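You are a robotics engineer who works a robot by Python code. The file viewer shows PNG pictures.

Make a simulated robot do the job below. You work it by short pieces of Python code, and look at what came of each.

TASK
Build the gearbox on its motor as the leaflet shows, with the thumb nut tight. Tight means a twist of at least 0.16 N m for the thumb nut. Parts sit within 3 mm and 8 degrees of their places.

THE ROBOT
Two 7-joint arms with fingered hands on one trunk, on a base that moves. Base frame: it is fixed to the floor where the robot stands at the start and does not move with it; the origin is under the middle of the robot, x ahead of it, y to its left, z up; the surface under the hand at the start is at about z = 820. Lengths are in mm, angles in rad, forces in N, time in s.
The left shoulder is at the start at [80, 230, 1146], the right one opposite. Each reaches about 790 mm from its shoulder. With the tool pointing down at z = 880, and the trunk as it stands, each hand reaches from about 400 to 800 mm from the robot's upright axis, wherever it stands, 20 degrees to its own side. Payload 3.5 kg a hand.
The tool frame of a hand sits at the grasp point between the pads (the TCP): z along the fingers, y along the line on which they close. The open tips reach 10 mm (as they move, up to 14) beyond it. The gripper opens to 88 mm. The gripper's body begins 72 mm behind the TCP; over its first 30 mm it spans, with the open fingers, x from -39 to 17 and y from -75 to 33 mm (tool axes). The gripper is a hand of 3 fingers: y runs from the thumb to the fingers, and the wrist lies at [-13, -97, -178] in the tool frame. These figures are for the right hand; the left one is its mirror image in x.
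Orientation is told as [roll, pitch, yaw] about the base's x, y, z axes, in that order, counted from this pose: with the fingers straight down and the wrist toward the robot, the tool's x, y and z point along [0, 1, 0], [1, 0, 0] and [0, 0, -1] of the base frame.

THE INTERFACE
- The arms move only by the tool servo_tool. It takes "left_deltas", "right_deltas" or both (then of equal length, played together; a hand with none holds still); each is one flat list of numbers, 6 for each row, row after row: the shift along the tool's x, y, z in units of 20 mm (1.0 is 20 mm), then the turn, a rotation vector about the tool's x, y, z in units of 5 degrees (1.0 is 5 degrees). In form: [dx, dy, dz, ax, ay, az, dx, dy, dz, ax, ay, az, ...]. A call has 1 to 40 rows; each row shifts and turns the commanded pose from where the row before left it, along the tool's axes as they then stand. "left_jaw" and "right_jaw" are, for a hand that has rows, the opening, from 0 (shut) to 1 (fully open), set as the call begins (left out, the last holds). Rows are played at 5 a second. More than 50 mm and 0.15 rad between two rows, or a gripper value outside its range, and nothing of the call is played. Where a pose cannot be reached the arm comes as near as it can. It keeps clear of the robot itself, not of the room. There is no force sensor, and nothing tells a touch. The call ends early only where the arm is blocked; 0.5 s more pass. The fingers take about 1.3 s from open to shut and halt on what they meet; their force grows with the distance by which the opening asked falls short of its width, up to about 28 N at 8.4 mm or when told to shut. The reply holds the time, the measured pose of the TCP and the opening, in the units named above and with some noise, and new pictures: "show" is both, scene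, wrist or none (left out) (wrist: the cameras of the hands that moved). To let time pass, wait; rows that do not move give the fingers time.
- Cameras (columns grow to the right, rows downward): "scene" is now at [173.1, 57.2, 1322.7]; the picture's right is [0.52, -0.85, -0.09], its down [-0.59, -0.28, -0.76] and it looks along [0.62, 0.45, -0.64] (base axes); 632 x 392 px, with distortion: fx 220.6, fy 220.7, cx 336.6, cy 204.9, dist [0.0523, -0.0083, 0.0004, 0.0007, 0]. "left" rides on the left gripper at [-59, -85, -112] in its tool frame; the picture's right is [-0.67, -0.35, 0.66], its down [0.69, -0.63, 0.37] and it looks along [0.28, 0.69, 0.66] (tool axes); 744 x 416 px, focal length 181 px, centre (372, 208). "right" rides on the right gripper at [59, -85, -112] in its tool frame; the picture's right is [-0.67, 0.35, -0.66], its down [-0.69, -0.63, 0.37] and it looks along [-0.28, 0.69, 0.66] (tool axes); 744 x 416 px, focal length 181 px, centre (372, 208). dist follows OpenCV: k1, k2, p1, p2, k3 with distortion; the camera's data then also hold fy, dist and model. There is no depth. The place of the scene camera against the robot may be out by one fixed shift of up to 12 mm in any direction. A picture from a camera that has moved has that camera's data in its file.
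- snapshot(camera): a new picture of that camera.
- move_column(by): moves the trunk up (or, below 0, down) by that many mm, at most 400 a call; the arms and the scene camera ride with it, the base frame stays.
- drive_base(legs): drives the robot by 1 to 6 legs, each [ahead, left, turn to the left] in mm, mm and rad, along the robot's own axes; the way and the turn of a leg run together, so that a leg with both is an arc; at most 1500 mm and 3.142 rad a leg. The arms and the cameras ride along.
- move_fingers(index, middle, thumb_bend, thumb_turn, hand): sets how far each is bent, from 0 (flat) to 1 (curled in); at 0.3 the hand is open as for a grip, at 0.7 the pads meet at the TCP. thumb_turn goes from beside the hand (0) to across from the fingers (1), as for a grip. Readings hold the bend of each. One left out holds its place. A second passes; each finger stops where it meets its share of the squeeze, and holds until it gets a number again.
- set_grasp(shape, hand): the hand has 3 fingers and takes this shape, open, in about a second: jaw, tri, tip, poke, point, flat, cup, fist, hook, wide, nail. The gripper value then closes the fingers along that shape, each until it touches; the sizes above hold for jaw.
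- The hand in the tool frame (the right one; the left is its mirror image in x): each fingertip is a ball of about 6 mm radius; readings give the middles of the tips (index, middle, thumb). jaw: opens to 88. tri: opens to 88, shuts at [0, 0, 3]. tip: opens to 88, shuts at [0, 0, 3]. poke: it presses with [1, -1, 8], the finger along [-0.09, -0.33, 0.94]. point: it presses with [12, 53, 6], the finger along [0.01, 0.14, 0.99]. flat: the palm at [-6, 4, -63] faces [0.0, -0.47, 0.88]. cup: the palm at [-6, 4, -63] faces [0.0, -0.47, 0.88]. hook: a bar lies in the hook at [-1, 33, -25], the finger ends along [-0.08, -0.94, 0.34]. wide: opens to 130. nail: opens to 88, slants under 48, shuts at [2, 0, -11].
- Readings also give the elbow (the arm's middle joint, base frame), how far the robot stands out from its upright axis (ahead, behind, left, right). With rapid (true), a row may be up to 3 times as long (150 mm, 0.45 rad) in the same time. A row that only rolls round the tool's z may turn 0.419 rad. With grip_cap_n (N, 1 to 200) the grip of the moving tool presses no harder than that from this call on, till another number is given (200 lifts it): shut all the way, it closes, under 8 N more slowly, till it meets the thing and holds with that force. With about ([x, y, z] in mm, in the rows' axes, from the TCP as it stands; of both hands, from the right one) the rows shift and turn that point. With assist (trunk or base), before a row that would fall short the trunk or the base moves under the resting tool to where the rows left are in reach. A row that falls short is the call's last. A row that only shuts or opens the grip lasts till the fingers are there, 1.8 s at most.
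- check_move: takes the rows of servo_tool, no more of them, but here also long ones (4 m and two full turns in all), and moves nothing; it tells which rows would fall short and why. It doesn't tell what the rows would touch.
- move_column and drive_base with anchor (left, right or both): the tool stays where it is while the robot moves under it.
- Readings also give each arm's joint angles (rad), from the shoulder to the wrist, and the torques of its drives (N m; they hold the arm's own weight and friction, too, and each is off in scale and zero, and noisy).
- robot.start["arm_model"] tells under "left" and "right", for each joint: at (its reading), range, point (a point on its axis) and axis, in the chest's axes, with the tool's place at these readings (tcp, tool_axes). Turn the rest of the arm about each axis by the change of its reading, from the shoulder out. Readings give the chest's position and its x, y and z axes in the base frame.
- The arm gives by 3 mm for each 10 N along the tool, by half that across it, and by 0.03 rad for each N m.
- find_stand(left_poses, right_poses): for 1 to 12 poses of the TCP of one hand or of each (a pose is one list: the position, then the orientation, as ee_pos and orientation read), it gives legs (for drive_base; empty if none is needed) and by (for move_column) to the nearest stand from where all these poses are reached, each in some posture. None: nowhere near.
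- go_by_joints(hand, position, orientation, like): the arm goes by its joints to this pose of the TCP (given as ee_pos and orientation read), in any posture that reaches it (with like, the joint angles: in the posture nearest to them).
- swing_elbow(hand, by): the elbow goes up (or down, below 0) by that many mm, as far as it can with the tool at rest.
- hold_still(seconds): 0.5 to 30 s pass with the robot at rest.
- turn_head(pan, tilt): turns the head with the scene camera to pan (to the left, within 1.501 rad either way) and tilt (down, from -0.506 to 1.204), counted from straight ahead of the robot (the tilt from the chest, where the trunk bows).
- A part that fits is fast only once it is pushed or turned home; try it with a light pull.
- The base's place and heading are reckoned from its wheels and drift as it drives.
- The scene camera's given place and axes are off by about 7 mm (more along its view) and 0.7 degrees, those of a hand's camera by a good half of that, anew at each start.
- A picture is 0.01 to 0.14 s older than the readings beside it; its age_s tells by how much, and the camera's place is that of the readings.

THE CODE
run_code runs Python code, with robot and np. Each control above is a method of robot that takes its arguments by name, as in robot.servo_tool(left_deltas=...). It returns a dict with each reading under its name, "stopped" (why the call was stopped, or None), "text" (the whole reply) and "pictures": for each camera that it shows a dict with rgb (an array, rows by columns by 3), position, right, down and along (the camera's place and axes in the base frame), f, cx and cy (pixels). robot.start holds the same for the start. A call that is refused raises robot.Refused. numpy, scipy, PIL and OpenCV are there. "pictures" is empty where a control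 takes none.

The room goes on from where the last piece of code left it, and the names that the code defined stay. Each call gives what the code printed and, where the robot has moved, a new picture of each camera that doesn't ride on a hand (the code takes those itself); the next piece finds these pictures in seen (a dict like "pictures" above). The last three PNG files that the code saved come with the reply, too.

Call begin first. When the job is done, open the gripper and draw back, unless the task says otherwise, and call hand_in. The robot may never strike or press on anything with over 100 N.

Request:
begin()

```text
The code runs in /workdir/runs/start0.
t: 0.0
left_ee_pos: [331.4, 453.2, 1217.8]
left_orientation: [0.0, 0.0, 0.0]
left_gripper_width: 87.6
left_shape: jaw
left_bend: [0.3, 0.3, 0.3, 0.97]
left_fingertips: [[-5.0, 49.1, 1.9], [8.6, 49.5, 3.2], [0.0, -49.6, 0.7]]
left_joint angles: [2.405, 0.325, 1.401, 1.96, 0.463, 2.473, 0.389]
left_joint torques: [8.37, -0.09, -4.13, -3.34, 0.3, 0.36, 0.07]
left_elbow: [312.5, 197.6, 1335.0]
right_ee_pos: [405.4, 15.2, 1161.9]
right_orientation: [0.0, 0.001, 0.0]
right_gripper_width: 87.5
right_shape: jaw
right_bend: [0.3, 0.3, 0.3, 0.97]
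right_fingertips: [[5.4, 48.1, 1.5], [-8.9, 51.0, 2.2], [-0.5, -50.3, 0.8]]
right_joint angles: [2.435, 0.815, -1.422, 1.95, -2.042, 1.824, -2.051]
right_joint torques: [9.47, 3.44, 4.53, -3.66, -0.39, -0.22, -0.07]
right_elbow: [293.8, -284.4, 1352.4]
trunk travel left (down, up): [-200.0, 255.0]
robot x, y, heading: [-2.2, -1.1, 0.004]
stands out: [469.0, 230.0, 522.0, 337.0]
chest position: [24.5, 0.5, 1121.8]
chest axes: [[0.9848, -0.0001, -0.1738], [0.0, 1.0, -0.0007], [0.1738, 0.0007, 0.9848]]
head pan, tilt: [0.555, 0.552]
at 0 s; pictures: scene
```

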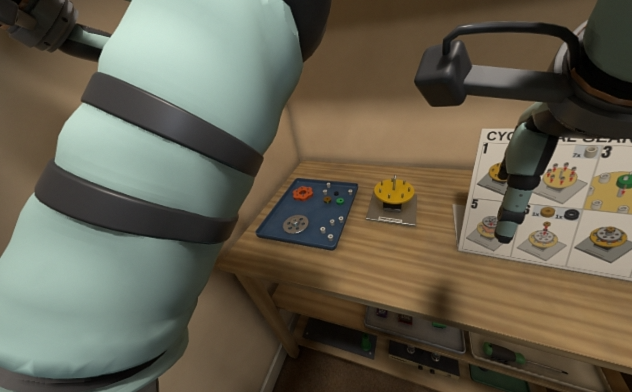

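```python
import json
from PIL import Image
print({k:(v if k not in('pictures','text') else None) for k,v in robot.start.items()})
def save(p,name,scale=2):
    im=Image.fromarray(p['rgb']); im=im.resize((int(im.width*scale),int(im.height*scale)),Image.LANCZOS); im.save(name)
for c in ['scene','left','right']:
    r=robot.snapshot(camera=c)
    p=r['pictures'][c]
    print(c,{k:v for k,v in p.items() if k!='rgb'})
    save(p,c+'.png',2)
```

```text
{'stopped': None, 'text': None, 't': 0.0, 'left_ee_pos': [331.4, 453.2, 1217.8], 'left_orientation': [0.0, 0.0, 0.0], 'left_gripper_width': 87.6, 'left_shape': 'jaw', 'left_bend': [0.3, 0.3, 0.3, 0.97], 'left_fingertips': [[-5.0, 49.1, 1.9], [8.6, 49.5, 3.2], [0.0, -49.6, 0.7]], 'left_joint angles': [2.405, 0.325, 1.401, 1.96, 0.463, 2.473, 0.389], 'left_joint torques': [8.37, -0.09, -4.13, -3.34, 0.3, 0.36, 0.07], 'left_elbow': [312.5, 197.6, 1335.0], 'right_ee_pos': [405.4, 15.2, 1161.9], 'right_orientation': [0.0, 0.001, 0.0], 'right_gripper_width': 87.5, 'right_shape': 'jaw', 'right_bend': [0.3, 0.3, 0.3, 0.97], 'right_fingertips': [[5.4, 48.1, 1.5], [-8.9, 51.0, 2.2], [-0.5, -50.3, 0.8]], 'right_joint angles': [2.435, 0.815, -1.422, 1.95, -2.042, 1.824, -2.051], 'right_joint torques': [9.47, 3.44, 4.53, -3.66, -0.39, -0.22, -0.07], 'right_elbow': [293.8, -284.4, 1352.4], 'trunk travel left (down, up)': [-200.0, 255.0], 'robot x, y, heading': [-2.2, -1.1, 0.004], 'stands out': [469.0, 230.0, 522.0, 337.0], 'chest position': [24.5, 0.5, 1121.8], 'chest axes': [[0.9848, -0.0001, -0.1738], [0.0, 1.0, -0.0007], [0.1738, 0.0007, 0.9848]], 'head pan, tilt': [0.555, 0.552], 'pictures': None, 'arm_model': {'left': {'at': [2.40419, 0.32446, 1.4008, 1.96, 0.46269, 2.47383, 0.38956], 'range': [[-1.15192, 2.96706], [-0.40143, 2.56563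], [-2.56563, 2.56563], [0.03491, 2.51327], [-2.86234, 2.86234], [-2.86234, 2.86234], [-3.00197, 3.00197]], 'point': [[36.4, 172.2, 0.9], [49.7, 229.4, 34.1], [110.2, 211.7, 98.8], [247.3, 196.8, 260.8], [228.3, 285.6, 291.7], [153.2, 464.2, 307.7], [193.6, 464.2, 270.3]], 'axis': [[0.001, -0.9551, -0.2962], [-0.7422, -0.1992, 0.6399], [-0.67, 0.1958, -0.7161], [-0.7285, -0.3588, 0.5835], [0.3862, -0.9187, -0.0827], [-0.59, -0.8014, 0.0985], [-0.733, -0.0008, 0.6802]], 'slides': [False, False, False, False, False, False, False], 'tcp': [279.9, 451.6, 149.7], 'tool_axes': [[-0.0004, 1.0, 0.0008], [0.9844, 0.0002, 0.1761], [0.1761, 0.0009, -0.9844]]}, 'right': {'at': [2.43439, 0.81455, -1.42279, 1.94988, -2.04134, 1.82422, -2.05024], 'range': [[-1.15192, 2.96706], [-0.40143, 2.56563], [-2.56563, 2.56563], [0.03491, 2.51327], [-2.86234, 2.86234], [-2.86234, 2.86234], [-3.00197, 3.00197]], 'point': [[36.4, -173.8, 0.6], [49.3, -230.8, 34.1], [100.2, -255.7, 104.5], [224.8, -286.0, 274.3], [240.3, -192.2, 287.2], [236.5, 1.0, 265.8], [276.8, 1.1, 228.3]], 'axis': [[-0.0008, -0.9555, 0.2949], [0.7621, -0.1915, -0.6185], [0.5632, -0.2751, 0.7792], [-0.8009, 0.0504, 0.5967], [-0.0194, 0.9937, -0.1101], [-0.1573, 0.4003, -0.9028], [0.7323, 0.0014, -0.681]], 'slides': [False, False, False, False, False, False, False], 'tcp': [363.0, 14.0, 107.7], 'tool_axes': [[-0.0009, 1.0, 0.0011], [0.9846, 0.0007, 0.175], [0.175, 0.0012, -0.9846]]}}}
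scene {'position': array([ 173.1,   57.2, 1322.7]), 'right': array([ 0.5189, -0.85  , -0.091 ]), 'down': array([-0.587 , -0.2769, -0.7608]), 'along': array([ 0.6215,  0.4482, -0.6426]), 'f': 220.6, 'cx': 336.6, 'cy': 204.9, 'fy': 220.7, 'dist': array([ 0.0523, -0.0083,  0.0004,  0.0007,  0.    ]), 'model': 'radial', 'age_s': 0.023}
left {'position': array([ 244.9,  394.1, 1329.2]), 'right': array([-0.3478, -0.6713, -0.6546]), 'down': array([-0.63  ,  0.6844, -0.3672]), 'along': array([ 0.6944,  0.2847, -0.6609]), 'f': 180.6, 'cx': 372.0, 'cy': 208.0, 'age_s': 0.029}
right {'position': array([ 318.4,   75.7, 1273.4]), 'right': array([ 0.35  , -0.6692,  0.6555]), 'down': array([-0.6303, -0.6859, -0.3637]), 'along': array([ 0.693 , -0.2858, -0.6618]), 'f': 180.6, 'cx': 372.0, 'cy': 208.0, 'age_s': 0.02}
at 0 s; pictures: scene.png, left.png, right.png
```

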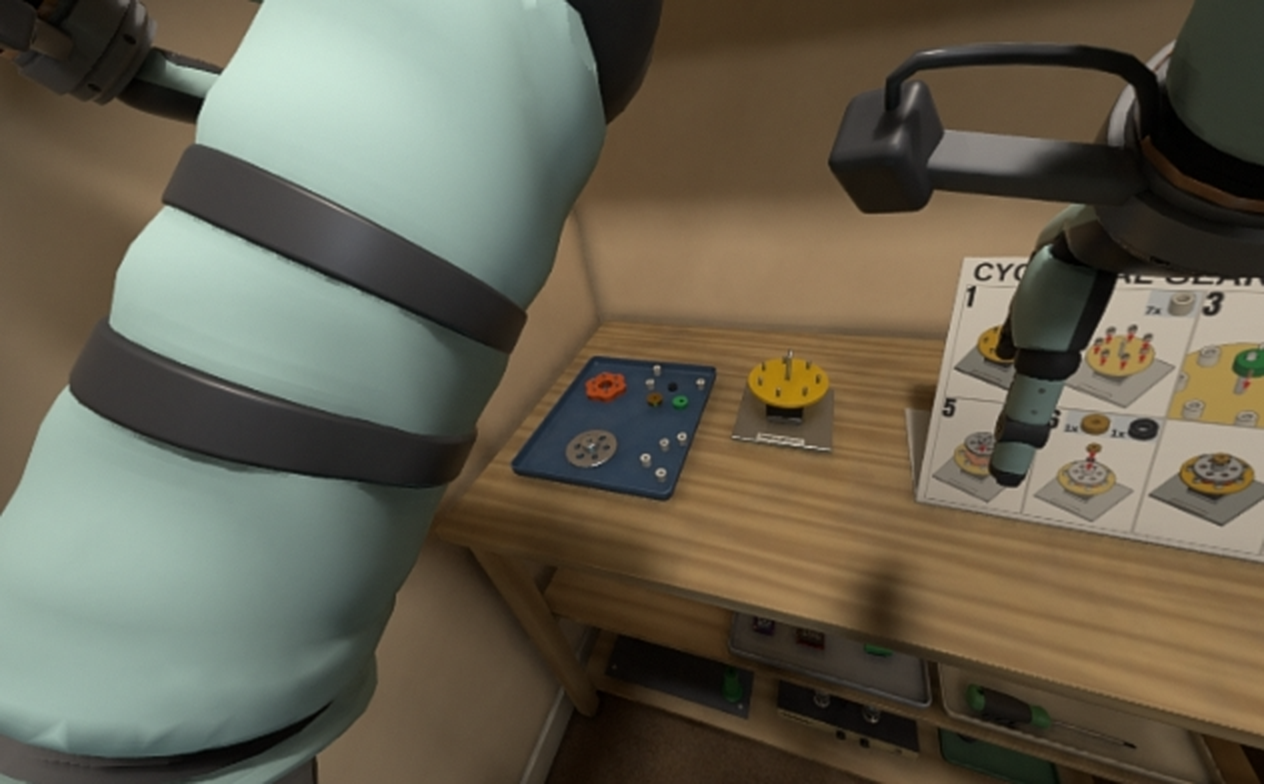

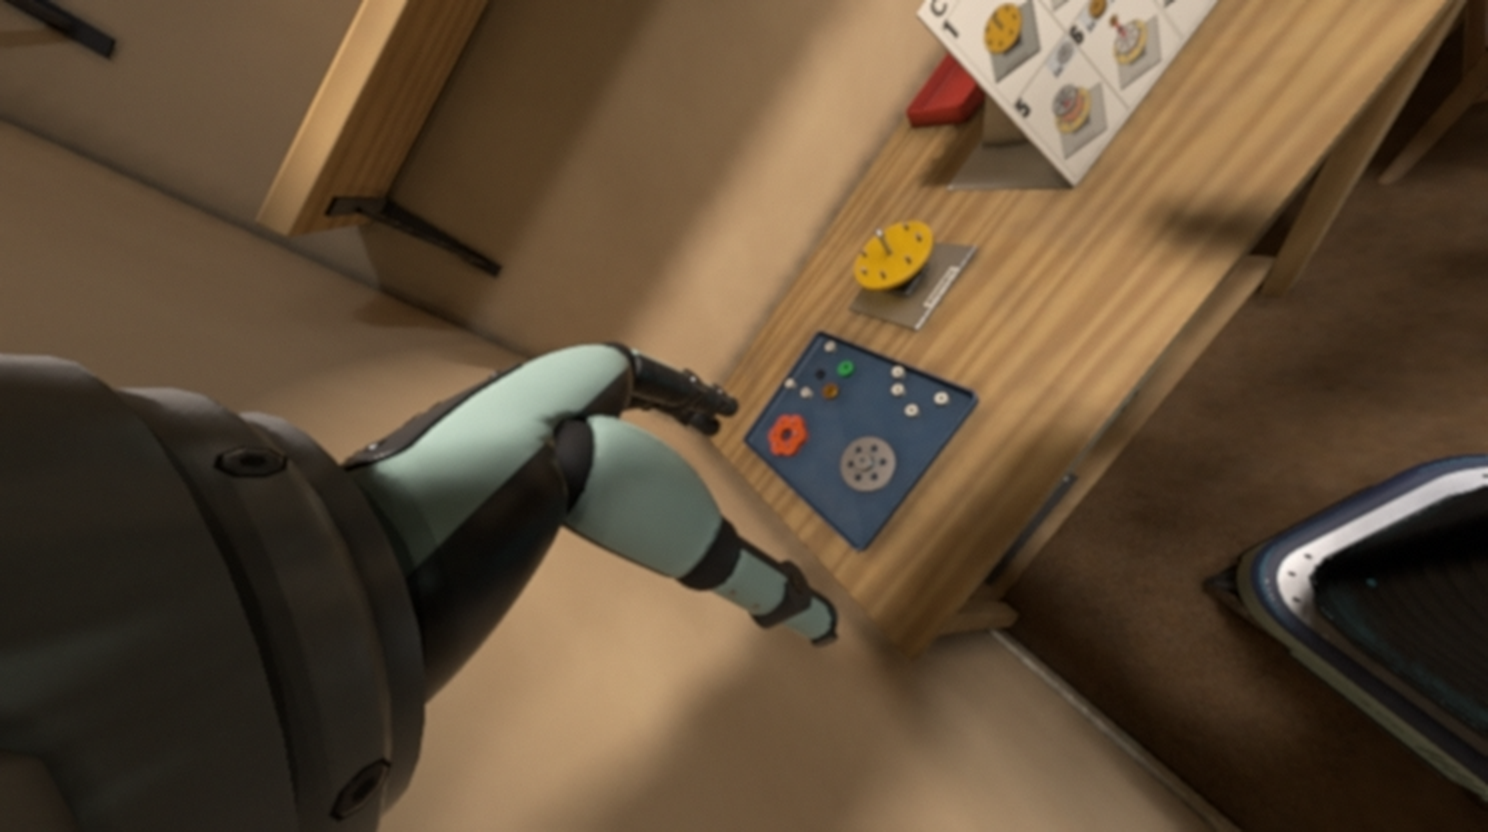

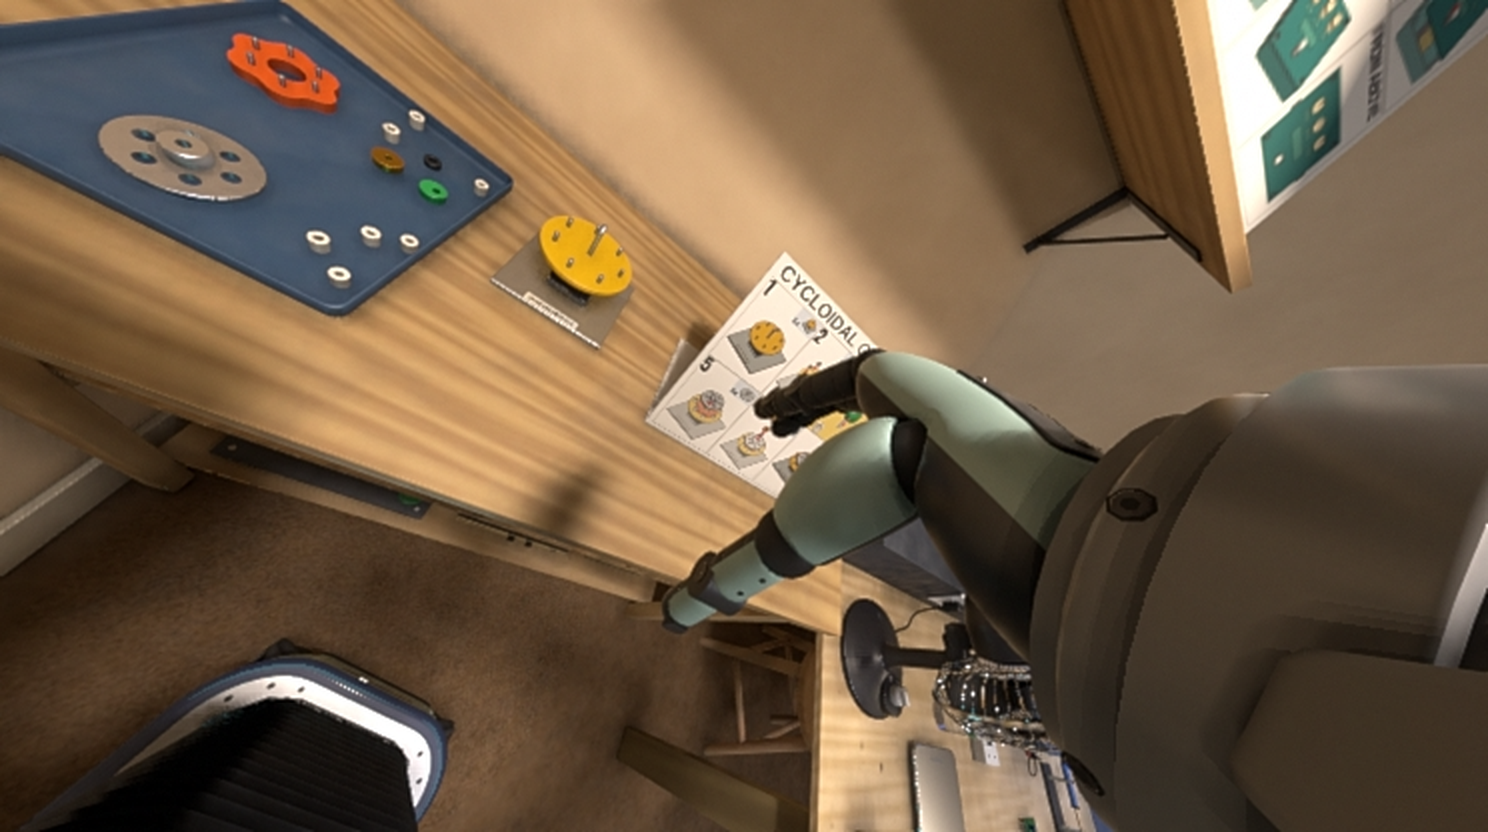

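```python
import cv2, time
from scipy.spatial.transform import Rotation as Rot
from PIL import ImageDraw
R0=np.array([[0,1,0],[1,0,0],[0,0,-1.]]).T
def o2R(o): return Rot.from_euler('xyz',o).as_matrix()@R0
def R2o(R): return Rot.from_matrix(R@R0.T).as_euler('xyz')
def ray(p,u,v):
    if 'dist' in p and p.get('dist') is not None:
        K=np.array([[p['f'],0,p['cx']],[0,p.get('fy',p['f']),p['cy']],[0,0,1.]])
        xy=cv2.undistortPoints(np.array([[[u,v]]],float),K,np.array(p['dist'],float))[0,0]
    else: xy=np.array([(u-p['cx'])/p['f'],(v-p['cy'])/p['f']])
    d=np.array(p['right'])*xy[0]+np.array(p['down'])*xy[1]+np.array(p['along'])
    return np.array(p['position'],float),d/np.linalg.norm(d)
def hit(p,u,v,z):
    o,d=ray(p,u,v); return o+d*(z-o[2])/d[2]
def proj(p,P):
    q=np.atleast_2d(np.array(P,float))-np.array(p['position'])
    x=q@np.array(p['right'])/(q@np.array(p['along'])); y=q@np.array(p['down'])/(q@np.array(p['along']))
    if 'dist' in p and p.get('dist') is not None:
        k1,k2,p1,p2,k3=p['dist']; r2=x*x+y*y; s=1+k1*r2+k2*r2**2+k3*r2**3
        x,y=x*s+2*p1*x*y+p2*(r2+2*x*x), y*s+p1*(r2+2*y*y)+2*p2*x*y
    out=np.c_[x*p['f']+p['cx'],y*p.get('fy',p['f'])+p['cy']]
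    return out if np.ndim(P)>1 else out[0]
def tri(obs):
    A=np.zeros((3,3));b=np.zeros(3)
    for p,u,v in obs:
        o,d=ray(p,u,v); M=np.eye(3)-np.outer(d,d); A+=M;b+=M@o
    X=np.linalg.solve(A,b)
    return X,[round(float(np.linalg.norm(np.cross(X-ray(p,u,v)[0],ray(p,u,v)[1]))),1) for p,u,v in obs]
def snap(c): return robot.snapshot(camera=c)['pictures'][c]
S,L,Rr=snap('scene'),snap('left'),snap('right')
print('shaft top',tri([(S,395,176.5),(L,439.5,116.5),(Rr,302,114)]))
print('green',tri([(S,340.3,201),(L,422.5,184),(Rr,216.5,95)]))
print('roller',tri([(S,330.5,236.5),(L,470.5,199),(Rr,169.5,136.5)]))
print('leaflet corner',tri([(S,458.5,249.5),(L,537,93),(Rr,323,210)]))
print('leaflet top',tri([(S,482,129),(Rr,392.5,127)]))
print('table corner',hit(S,216,261,820),hit(L,455,325,820),hit(S,301,161,820),hit(S,632,358,820))
for n,(u,v) in dict(flange=(295.5,223.5),disc=(303,193),tray1=(256,234),tray2=(335,249),tray3=(358,183),tray4=(296,178)).items(): print(n,hit(S,u,v,825))
```

```text
shaft top (array([718.29565154, 226.46972466, 946.52081435]), [3.4, 2.2, 1.9])
green (array([670.3275431 , 397.54320085, 830.71303367]), [2.0, 1.1, 3.1])
roller (array([511.99288274, 336.49857486, 833.97788704]), [2.8, 1.4, 2.3])
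leaflet corner (array([630.33895024,  17.34312677, 827.55683168]), [3.5, 3.9, 0.8])
leaflet top (array([ 666.41044704,   56.16934   , 1129.87096893]), [2.0, 2.0])
table corner [298.6419009  593.56640834 820.        ] [298.56037562 572.19134666 820.        ] [862.69740452 731.52502011 820.        ] [ 531.52145449 -261.26943143  820.        ]
flange [516.3488693  477.92368234 825.        ]
disc [659.28084995 558.8682462  825.        ]
tray1 [423.23809195 562.80734197 825.        ]
tray2 [487.10860537 307.5336186  825.        ]
tray3 [803.84117512 397.03005159 825.        ]
tray4 [730.75756165 652.57516436 825.        ]
at 0 s; pictures: none, as the robot has not moved
```

```python
last={'r':robot.start}
def upd(r):
    last['r']=r
    if r.get('stopped'): print('STOPPED:',r['stopped'])
    return r
def pose(h):
    r=last['r']; return np.array(r[h+'_ee_pos'],float),o2R(r[h+'_orientation'])
def rows_between(p0,Ra,p1,Rb,step=25,astep=0.12,n=None):
    rv=Rot.from_matrix(Ra.T@Rb).as_rotvec()
    if n is None: n=max(1,int(np.ceil(max(np.linalg.norm(p1-p0)/step,np.linalg.norm(rv)/astep)-1e-9)))
    rows=[];R=Ra.copy()
    for i in range(n):
        rows.append(list(R.T@((p1-p0)/n)/20)+list(rv/n/np.radians(5)))
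        R=R@Rot.from_rotvec(rv/n).as_matrix()
    return rows
def play(h,rows,**kw):
    r=None
    for i in range(0,len(rows),40):
        r=upd(robot.servo_tool(**{h+'_deltas':[float(x) for row in rows[i:i+40] for x in row]},**kw))
        if r['stopped']: break
    return r
def chk(h,p,R,step=25):
    p0,Ra=pose(h); rows=rows_between(p0,Ra,np.array(p,float),R,step)
    if len(rows)>40: rows=rows_between(p0,Ra,np.array(p,float),R,n=40)
    return robot.check_move(**{h+'_deltas':[float(x) for row in rows for x in row]})['text']
def mv(h,p=None,R=None,step=25,astep=0.12,jaw=None,**kw):
    p0,Ra=pose(h)
    p=p0 if p is None else np.array(p,float); R=Ra if R is None else R
    if jaw is not None: kw[h+'_jaw']=jaw
    r=play(h,rows_between(p0,Ra,p,R,step,astep),**kw)
    return r
def st(h=None):
    r=last['r']
    for k in ([h] if h else ['left','right']):
        print(k,r[k+'_ee_pos'],r[k+'_orientation'],'w',r[k+'_gripper_width'],'q',r[k+'_joint angles'],'elb',r[k+'_elbow'])
print(chk('right',[380,-300,1150],o2R([0,0,0])))
r=mv('right',[380,-300,1150],o2R([0,0,0]))
print(r['text'])
r=upd(robot.turn_head(pan=-0.3,tilt=0.45))
save(r['pictures']['scene'],'scene.png',2.5)
```

```text
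every row is in reach
right fingertips at the last pose, as now bent (base frame): [[427.0, -295.0, 1150.0], [428.0, -309.0, 1149.0], [328.0, -300.0, 1151.0]]
t: 3.7
left_ee_pos: [329.7, 452.9, 1217.9]
left_orientation: [0.0, 0.002, 0.0]
left_gripper_width: 87.6
left_shape: jaw
left_bend: [0.3, 0.3, 0.3, 0.97]
left_fingertips: [[-5.0, 49.1, 1.9], [8.6, 49.5, 3.2], [0.0, -49.6, 0.7]]
left_joint angles: [2.403, 0.325, 1.401, 1.958, 0.463, 2.475, 0.391]
left_joint torques: [7.94, -0.34, -4.09, -3.38, 0.3, 0.34, 0.08]
left_elbow: [312.5, 197.6, 1335.0]
right_ee_pos: [376.0, -299.5, 1151.6]
right_orientation: [0.0, 0.002, 0.0]
right_gripper_width: 87.6
right_shape: jaw
right_bend: [0.3, 0.3, 0.3, 0.97]
right_fingertips: [[5.4, 48.1, 1.5], [-8.9, 51.0, 2.2], [-0.5, -50.3, 0.8]]
right_joint angles: [2.265, 1.944, -1.415, 2.337, -1.93, 1.733, -2.77]
right_joint torques: [3.81, -2.7, 4.11, -3.56, -0.31, -0.36, -0.06]
right_elbow: [101.9, -515.9, 1236.9]
right joints allow a turn about the tool's z of: [5.76, -0.175]
trunk travel left (down, up): [-200.0, 255.0]
robot x, y, heading: [-2.2, -1.1, 0.004]
stands out: [441.0, 230.0, 520.0, 590.0]
chest position: [24.5, -1.7, 1121.9]
chest axes: [[0.9849, 0.0001, -0.1732], [0.0001, 1.0, 0.0006], [0.1732, -0.0006, 0.9849]]
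head pan, tilt: [0.555, 0.552]
at 5 s; pictures: scene, scene.png
```

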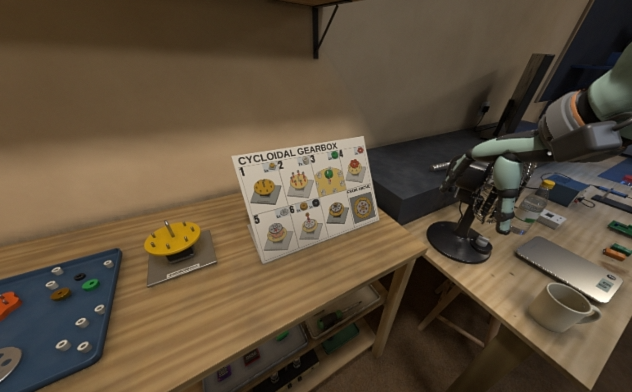

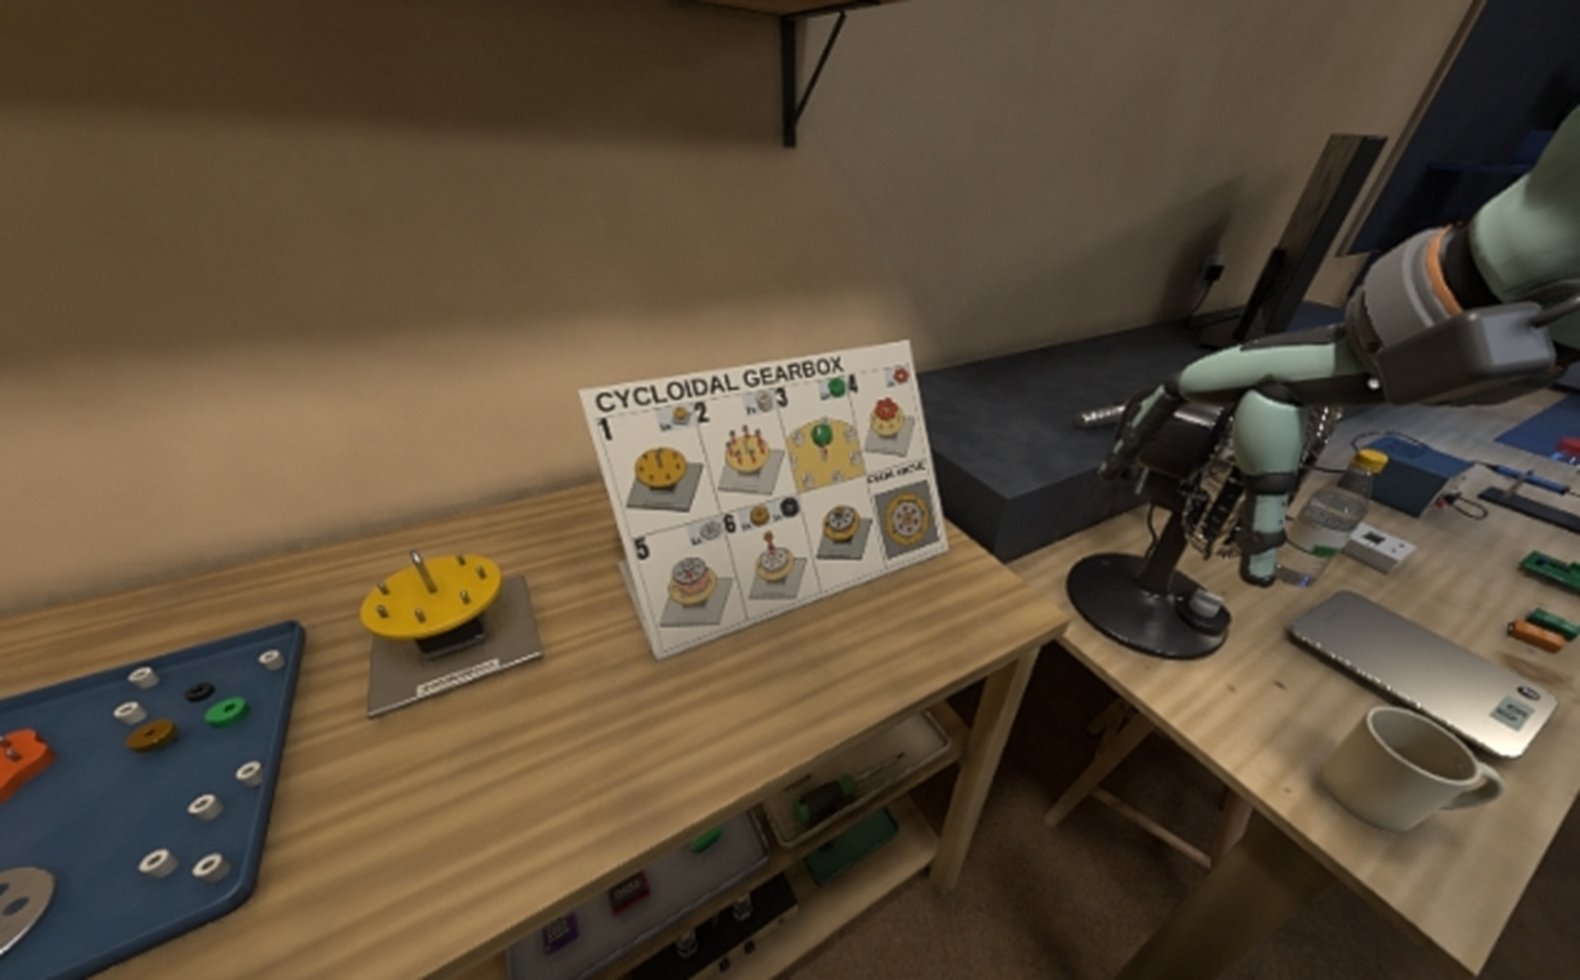

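```python
S2=last['r']['pictures']['scene']
bl=hit(S2,263,263,822); br=hit(S2,379,219.5,822)
print(bl,br,np.linalg.norm(bl-br))
print(tri([(S,482,129),(Rr,392.5,127),(S2,232,156)]))
print('shaft',tri([(S2,166.5,221),(S,395,176.5),(L,439.5,116.5),(Rr,302,114)]))
print('table right corner',hit(S2,427,248,820))
print('other table',hit(S2,405,248,750))
def crop(p,box,name,scale=5):
    im=Image.fromarray(p['rgb']).crop(box); im=im.resize((im.width*scale,im.height*scale),Image.BICUBIC); im.save(name)
crop(S2,(225,130,390,270),'a.png',8)
```

```text
[641.47010899  19.79194493 822.        ] [ 742.14681014 -393.10831872  822.        ] 424.9969716134414
(array([ 761.96383342,   53.0747795 , 1092.5859844 ]), [2.6, 4.3, 2.3])
shaft (array([718.75409322, 226.34930844, 948.19907733]), [4.8, 1.9, 3.8, 3.1])
table right corner [ 576.50108315 -481.72926987  820.        ]
other table [ 648.84695911 -464.07877374  750.        ]
at 5 s; pictures: a.png
```

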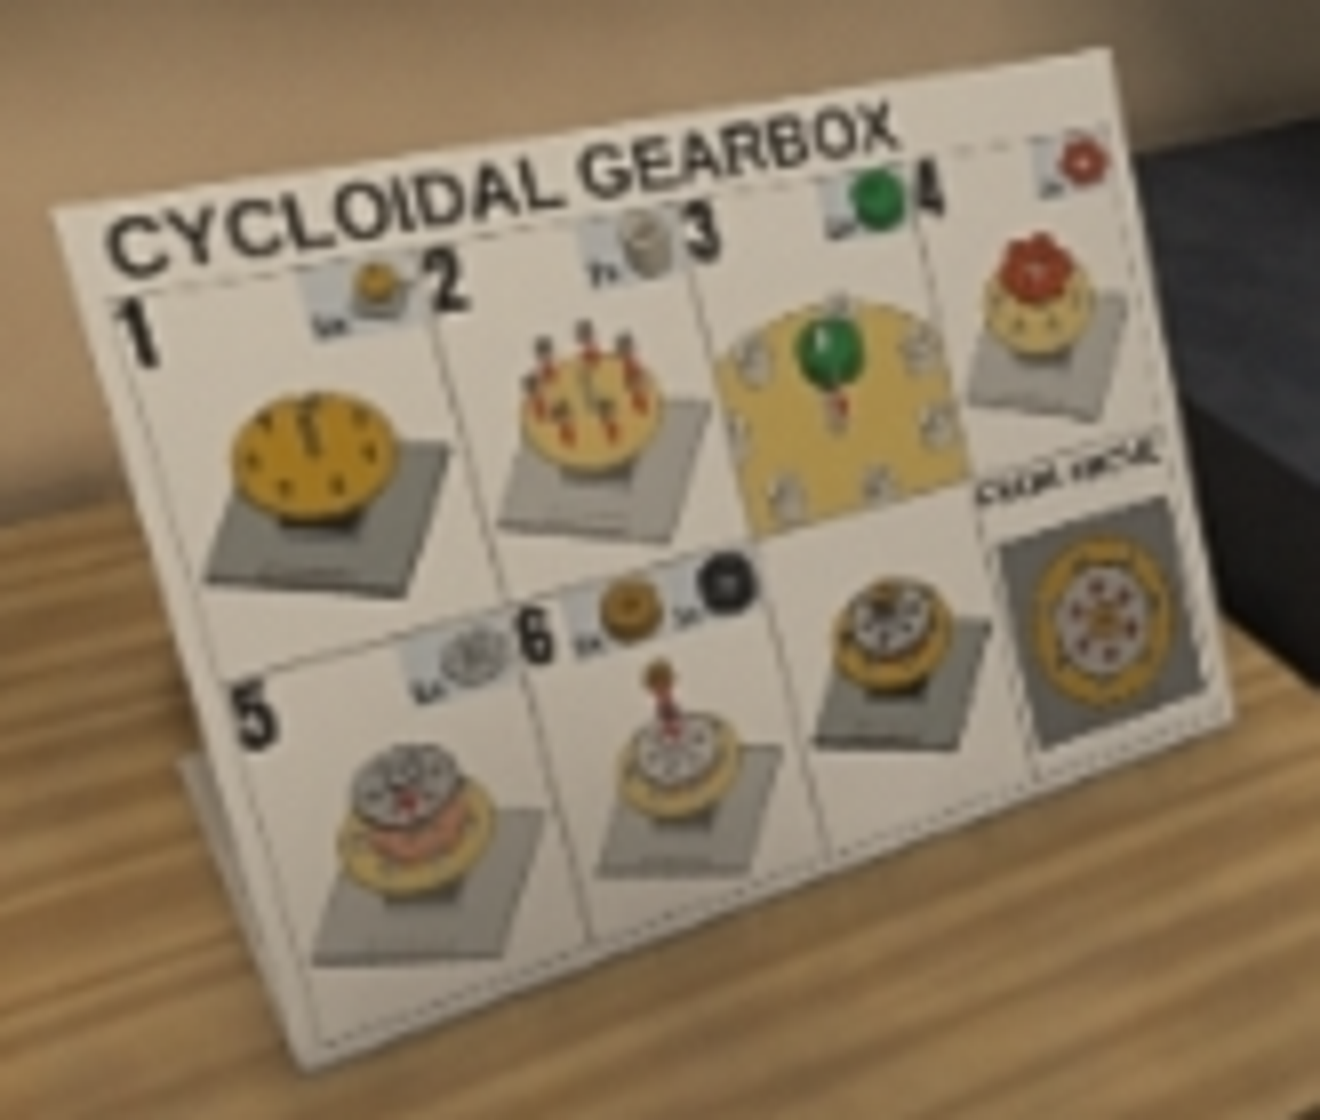

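```python
nT=np.array([np.cos(0.24),np.sin(0.24),0]); tT=np.array([-nT[1],nT[0],0]); Z=np.array([0,0,1.])
LBL=np.array([640,20,822.]); Lu=-tT; Lv=np.array([762,53,1092.])-LBL; Lv-=Lu*(Lv@Lu); Lv/=np.linalg.norm(Lv); Ln=np.cross(Lu,Lv); print(Ln)
def rect(p,O,ex,ey,w,h,s=3,interp=cv2.INTER_CUBIC):
    # O = top-left, ex right, ey down
    xs,ys=np.meshgrid((np.arange(int(w*s))+.5)/s,(np.arange(int(h*s))+.5)/s)
    P=O+xs[...,None]*ex+ys[...,None]*ey
    uv=proj(p,P.reshape(-1,3)).reshape(xs.shape+(2,)).astype(np.float32)
    return cv2.remap(p['rgb'],uv[...,0],uv[...,1],interp)
tgt=LBL+Lu*190+Lv*90+Ln*105
print(tgt)
print(chk('right',tgt,o2R([0,0,0.24])))
r=mv('right',[tgt[0]-60,tgt[1],1100],o2R([0,0,0.24]),jaw=0.1)
r=mv('right',tgt,o2R([0,0,0.24])); st()
p=snap('right'); save(p,'b.png',2)
Image.fromarray(rect(p,LBL+Lv*310-Lu*10,Lu,-Lv,440,320,3.5)).save('a.png')
```

```text
[-0.87977579 -0.21529583  0.42384226]
[ 629.83950782 -178.09291993  948.01967891]
every row is in reach
right fingertips at the last pose, as now bent (base frame): [[678.0, -162.0, 944.0], [682.0, -176.0, 943.0], [583.0, -191.0, 945.0]]
left [329.8, 453.0, 1219.6] [0.0, 0.002, 0.0] w 87.6 q [2.412, 0.326, 1.398, 1.957, 0.456, 2.473, 0.391] elb [311.9, 197.6, 1335.3]
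right [628.0, -182.3, 946.2] [-0.003, 0.004, 0.242] w 7.8 q [1.768, 1.091, -1.62, 1.606, -2.091, 0.965, -2.564] elb [326.2, -406.0, 1189.9]
at 10 s; pictures: scene, b.png, a.png
```

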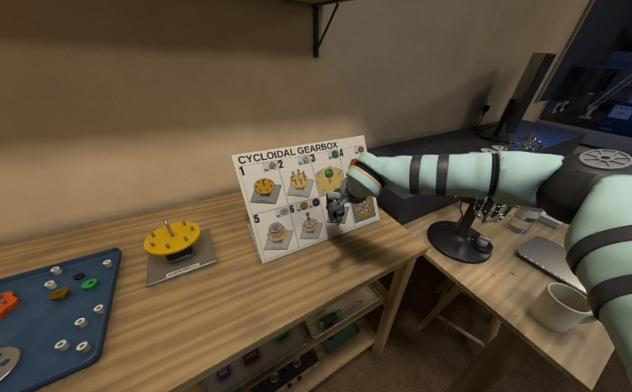

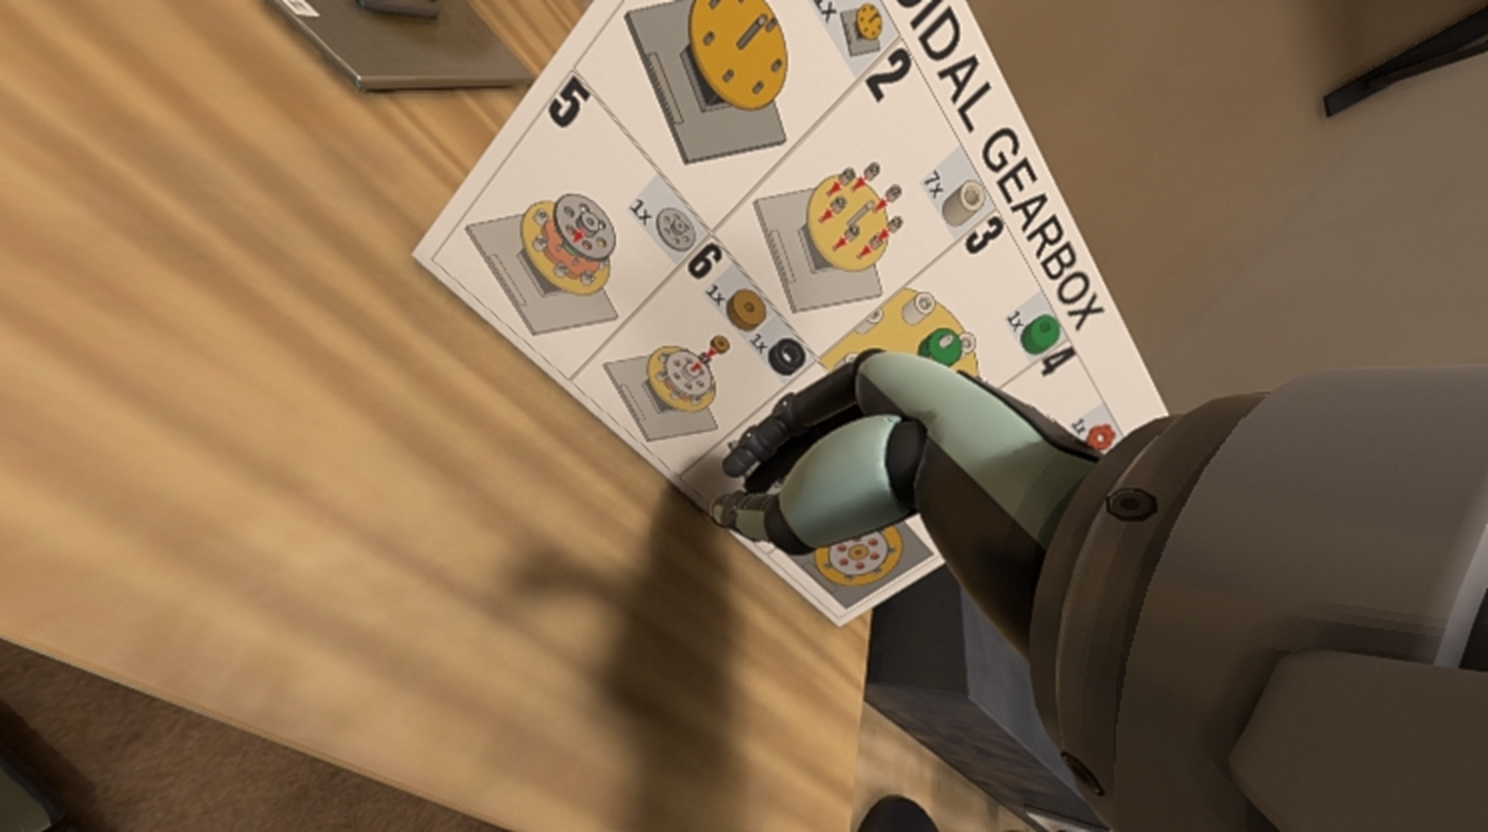

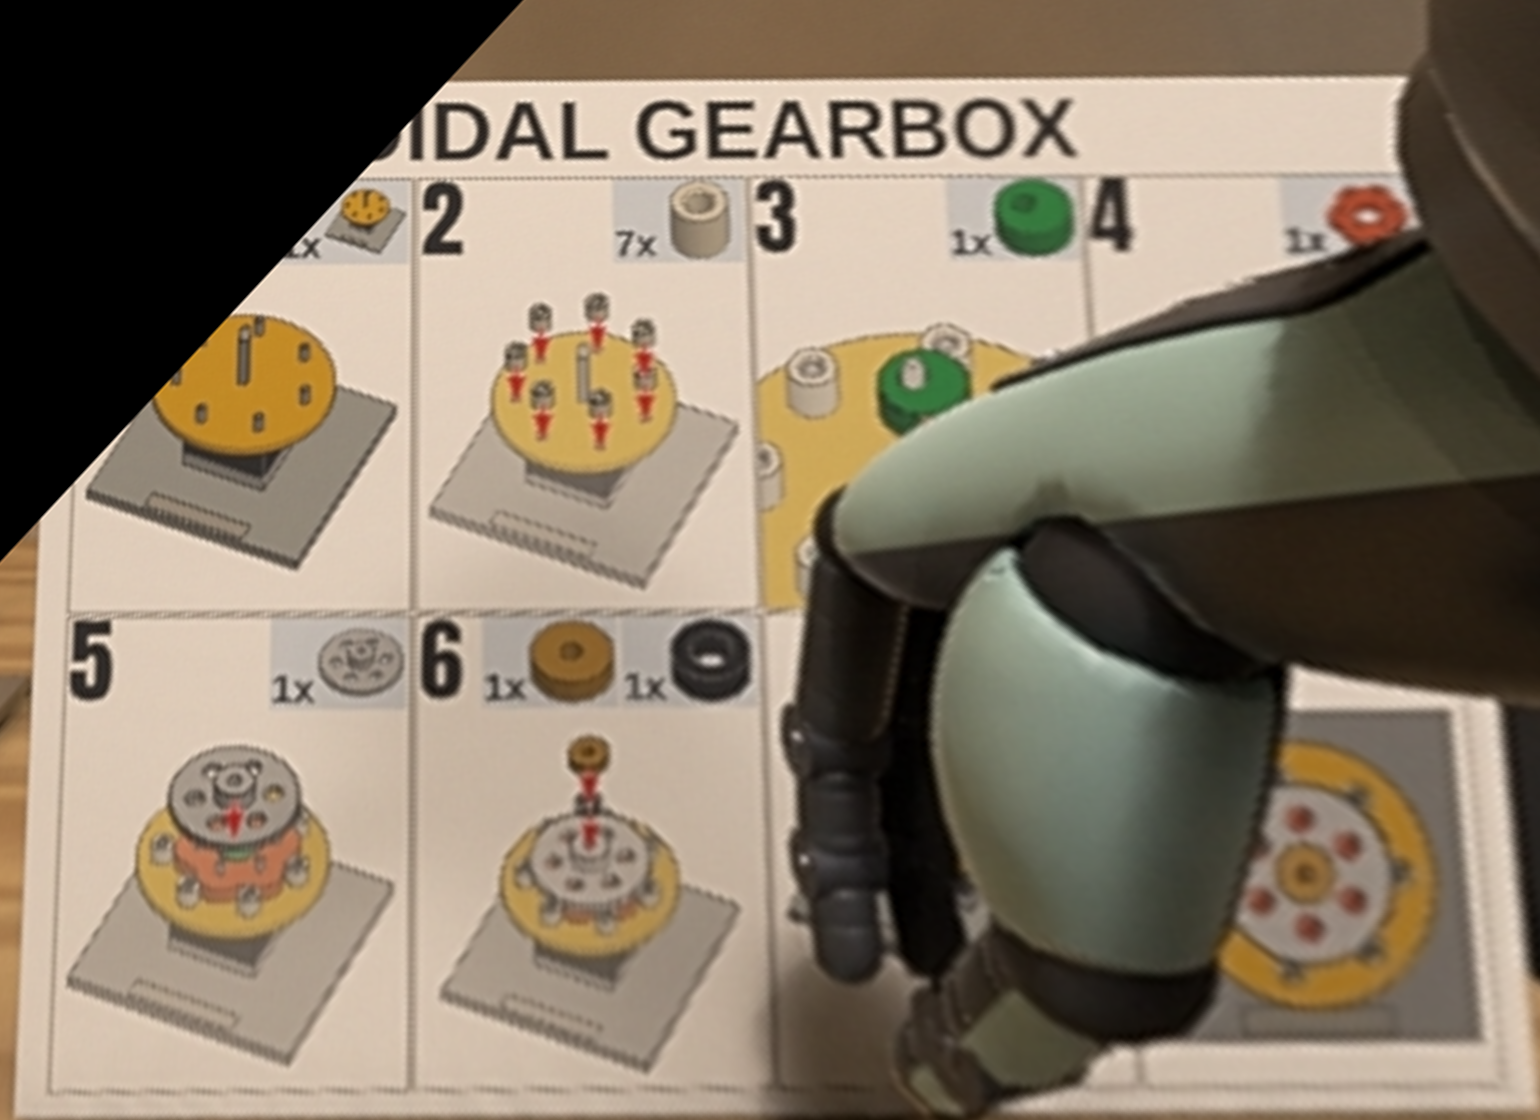

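```python
pa=p
tgt=LBL+Lu*385+Lv*100+Ln*100
print(tgt,chk('right',tgt,o2R([0,0,0.24])))
r=mv('right',tgt,o2R([0,0,0.24])); st()
p=snap('right'); pb=p
Image.fromarray(rect(p,LBL+Lv*310+Lu*90,Lu,-Lv,340,320,4)).save('a.png')
Image.fromarray(rect(pa,LBL+Lv*140+Lu*0,Lu,-Lv,220,140,7)).save('b.png')
```

```text
[ 684.70733973 -365.41986169  954.95782785] right hand would fall short: row 6, 7, 8 (row 6: joint 7 at its end (1 is at the shoulder); short by 22.0 mm and 0.0 rad; another posture of the arm reaches the last pose; with assist the robot looks for a place from which the rows are in reach)
right fingertips at the last pose, as now bent (base frame): [[694.0, -357.0, 951.0], [697.0, -371.0, 952.0], [675.0, -367.0, 953.0]]
left [330.3, 452.8, 1219.4] [0.0, 0.002, 0.0] w 87.6 q [2.436, 0.332, 1.389, 1.943, 0.44, 2.477, 0.396] elb [316.6, 198.5, 1332.5]
right [663.5, -294.6, 951.9] [-0.003, -0.001, 0.238] w 7.4 q [1.878, 1.194, -1.866, 1.377, -1.595, 0.74, -2.988] elb [306.5, -424.2, 1206.4]
at 12 s; pictures: scene, a.png, b.png
```

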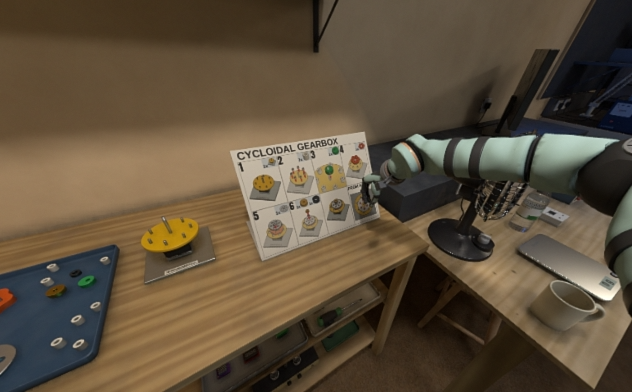

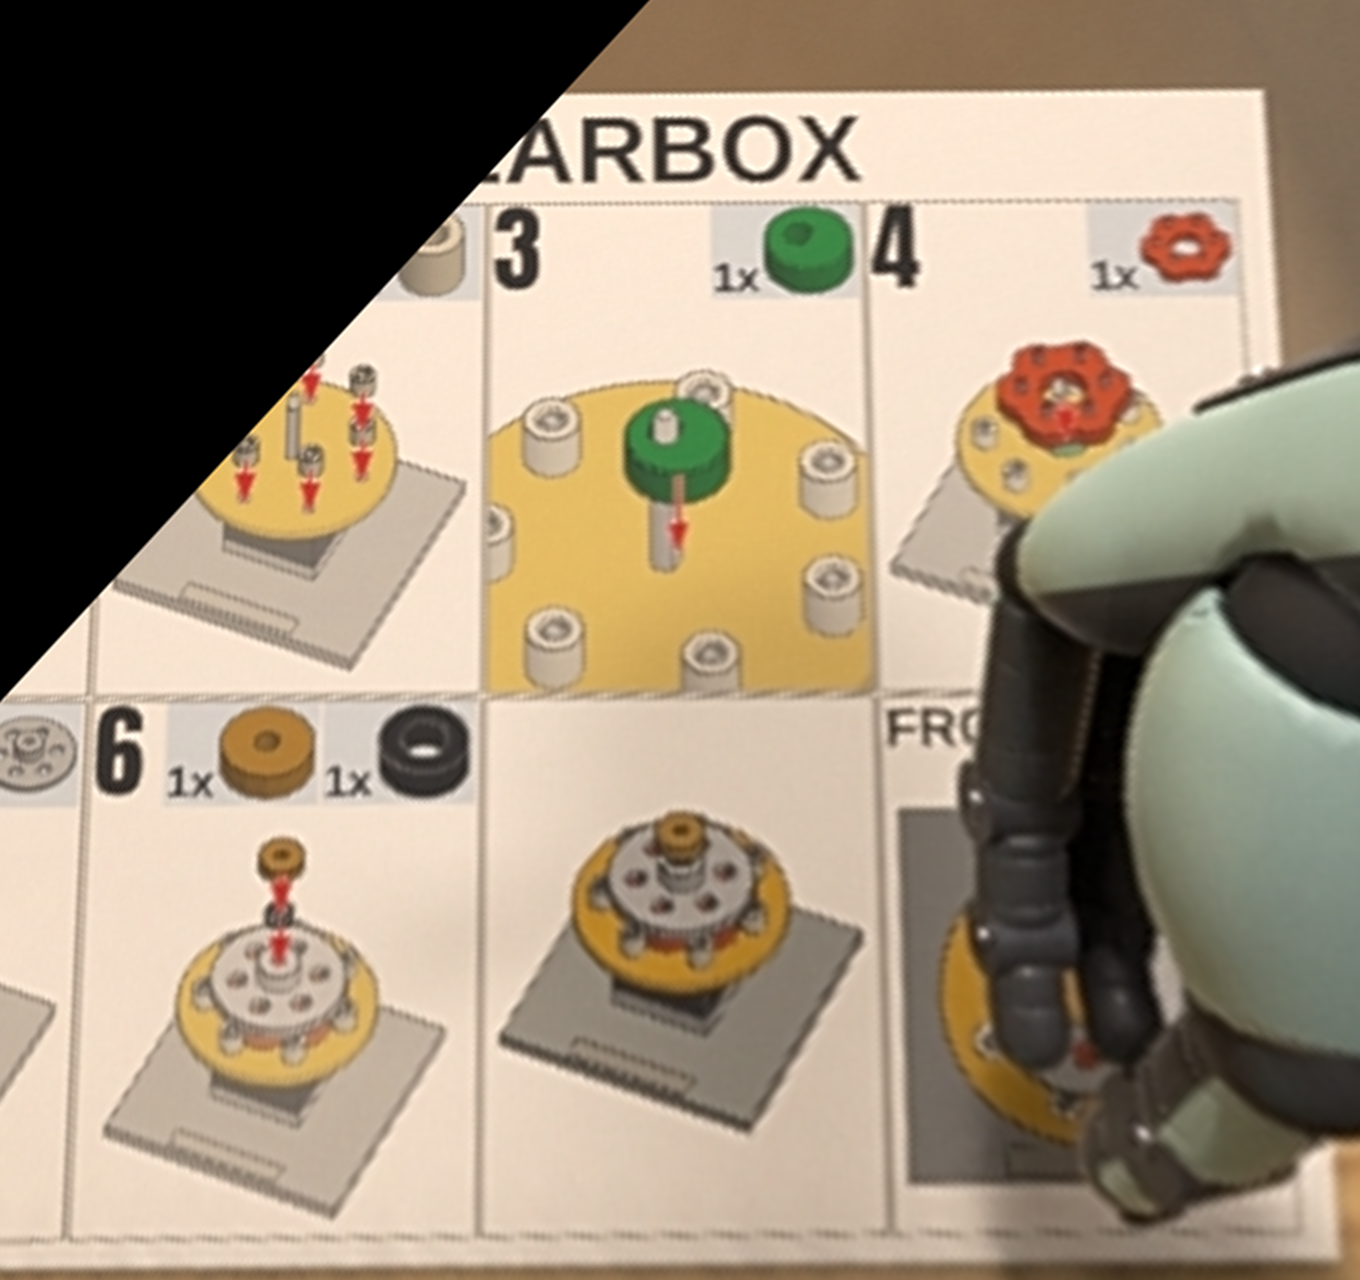

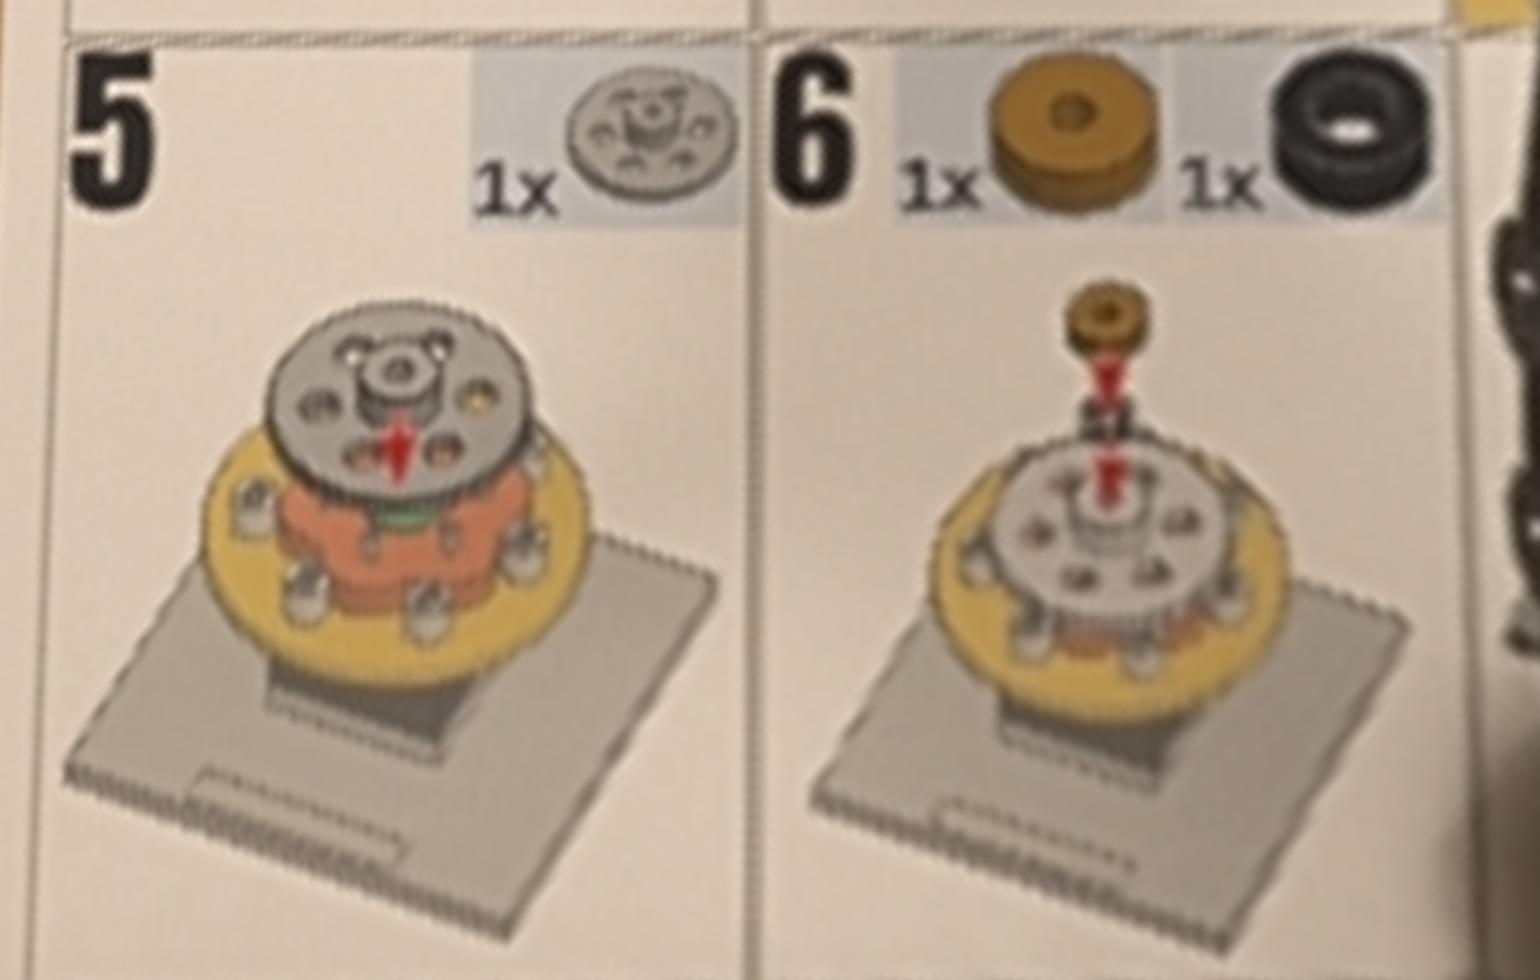

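```python
tgt=LBL+Lu*420+Lv*110+Ln*100
c=chk('right',tgt,o2R([0,0,-0.25])); print(tgt,c)
if c.startswith('every'):
    r=mv('right',tgt,o2R([0,0,-0.25])); st()
    p=snap('right'); pc=p
    Image.fromarray(rect(p,LBL+Lv*300+Lu*200,Lu,-Lv,230,310,4.5)).save('a.png')
    save(p,'b.png')
```

```text
[ 697.14387245 -398.40920664  964.01518807] every row is in reach
right fingertips at the last pose, as now bent (base frame): [[708.0, -394.0, 960.0], [704.0, -408.0, 961.0], [687.0, -394.0, 962.0]]
left [330.3, 452.5, 1219.5] [0.0, 0.002, 0.0] w 87.6 q [2.429, 0.33, 1.393, 1.948, 0.445, 2.477, 0.394] elb [316.6, 198.5, 1332.5]
right [697.0, -396.8, 962.6] [0.007, -0.003, -0.247] w 7.4 q [1.887, 1.143, -1.965, 1.093, -1.663, 0.85, -2.71] elb [316.1, -414.4, 1207.5]
at 14 s; pictures: scene, a.png, b.png
```

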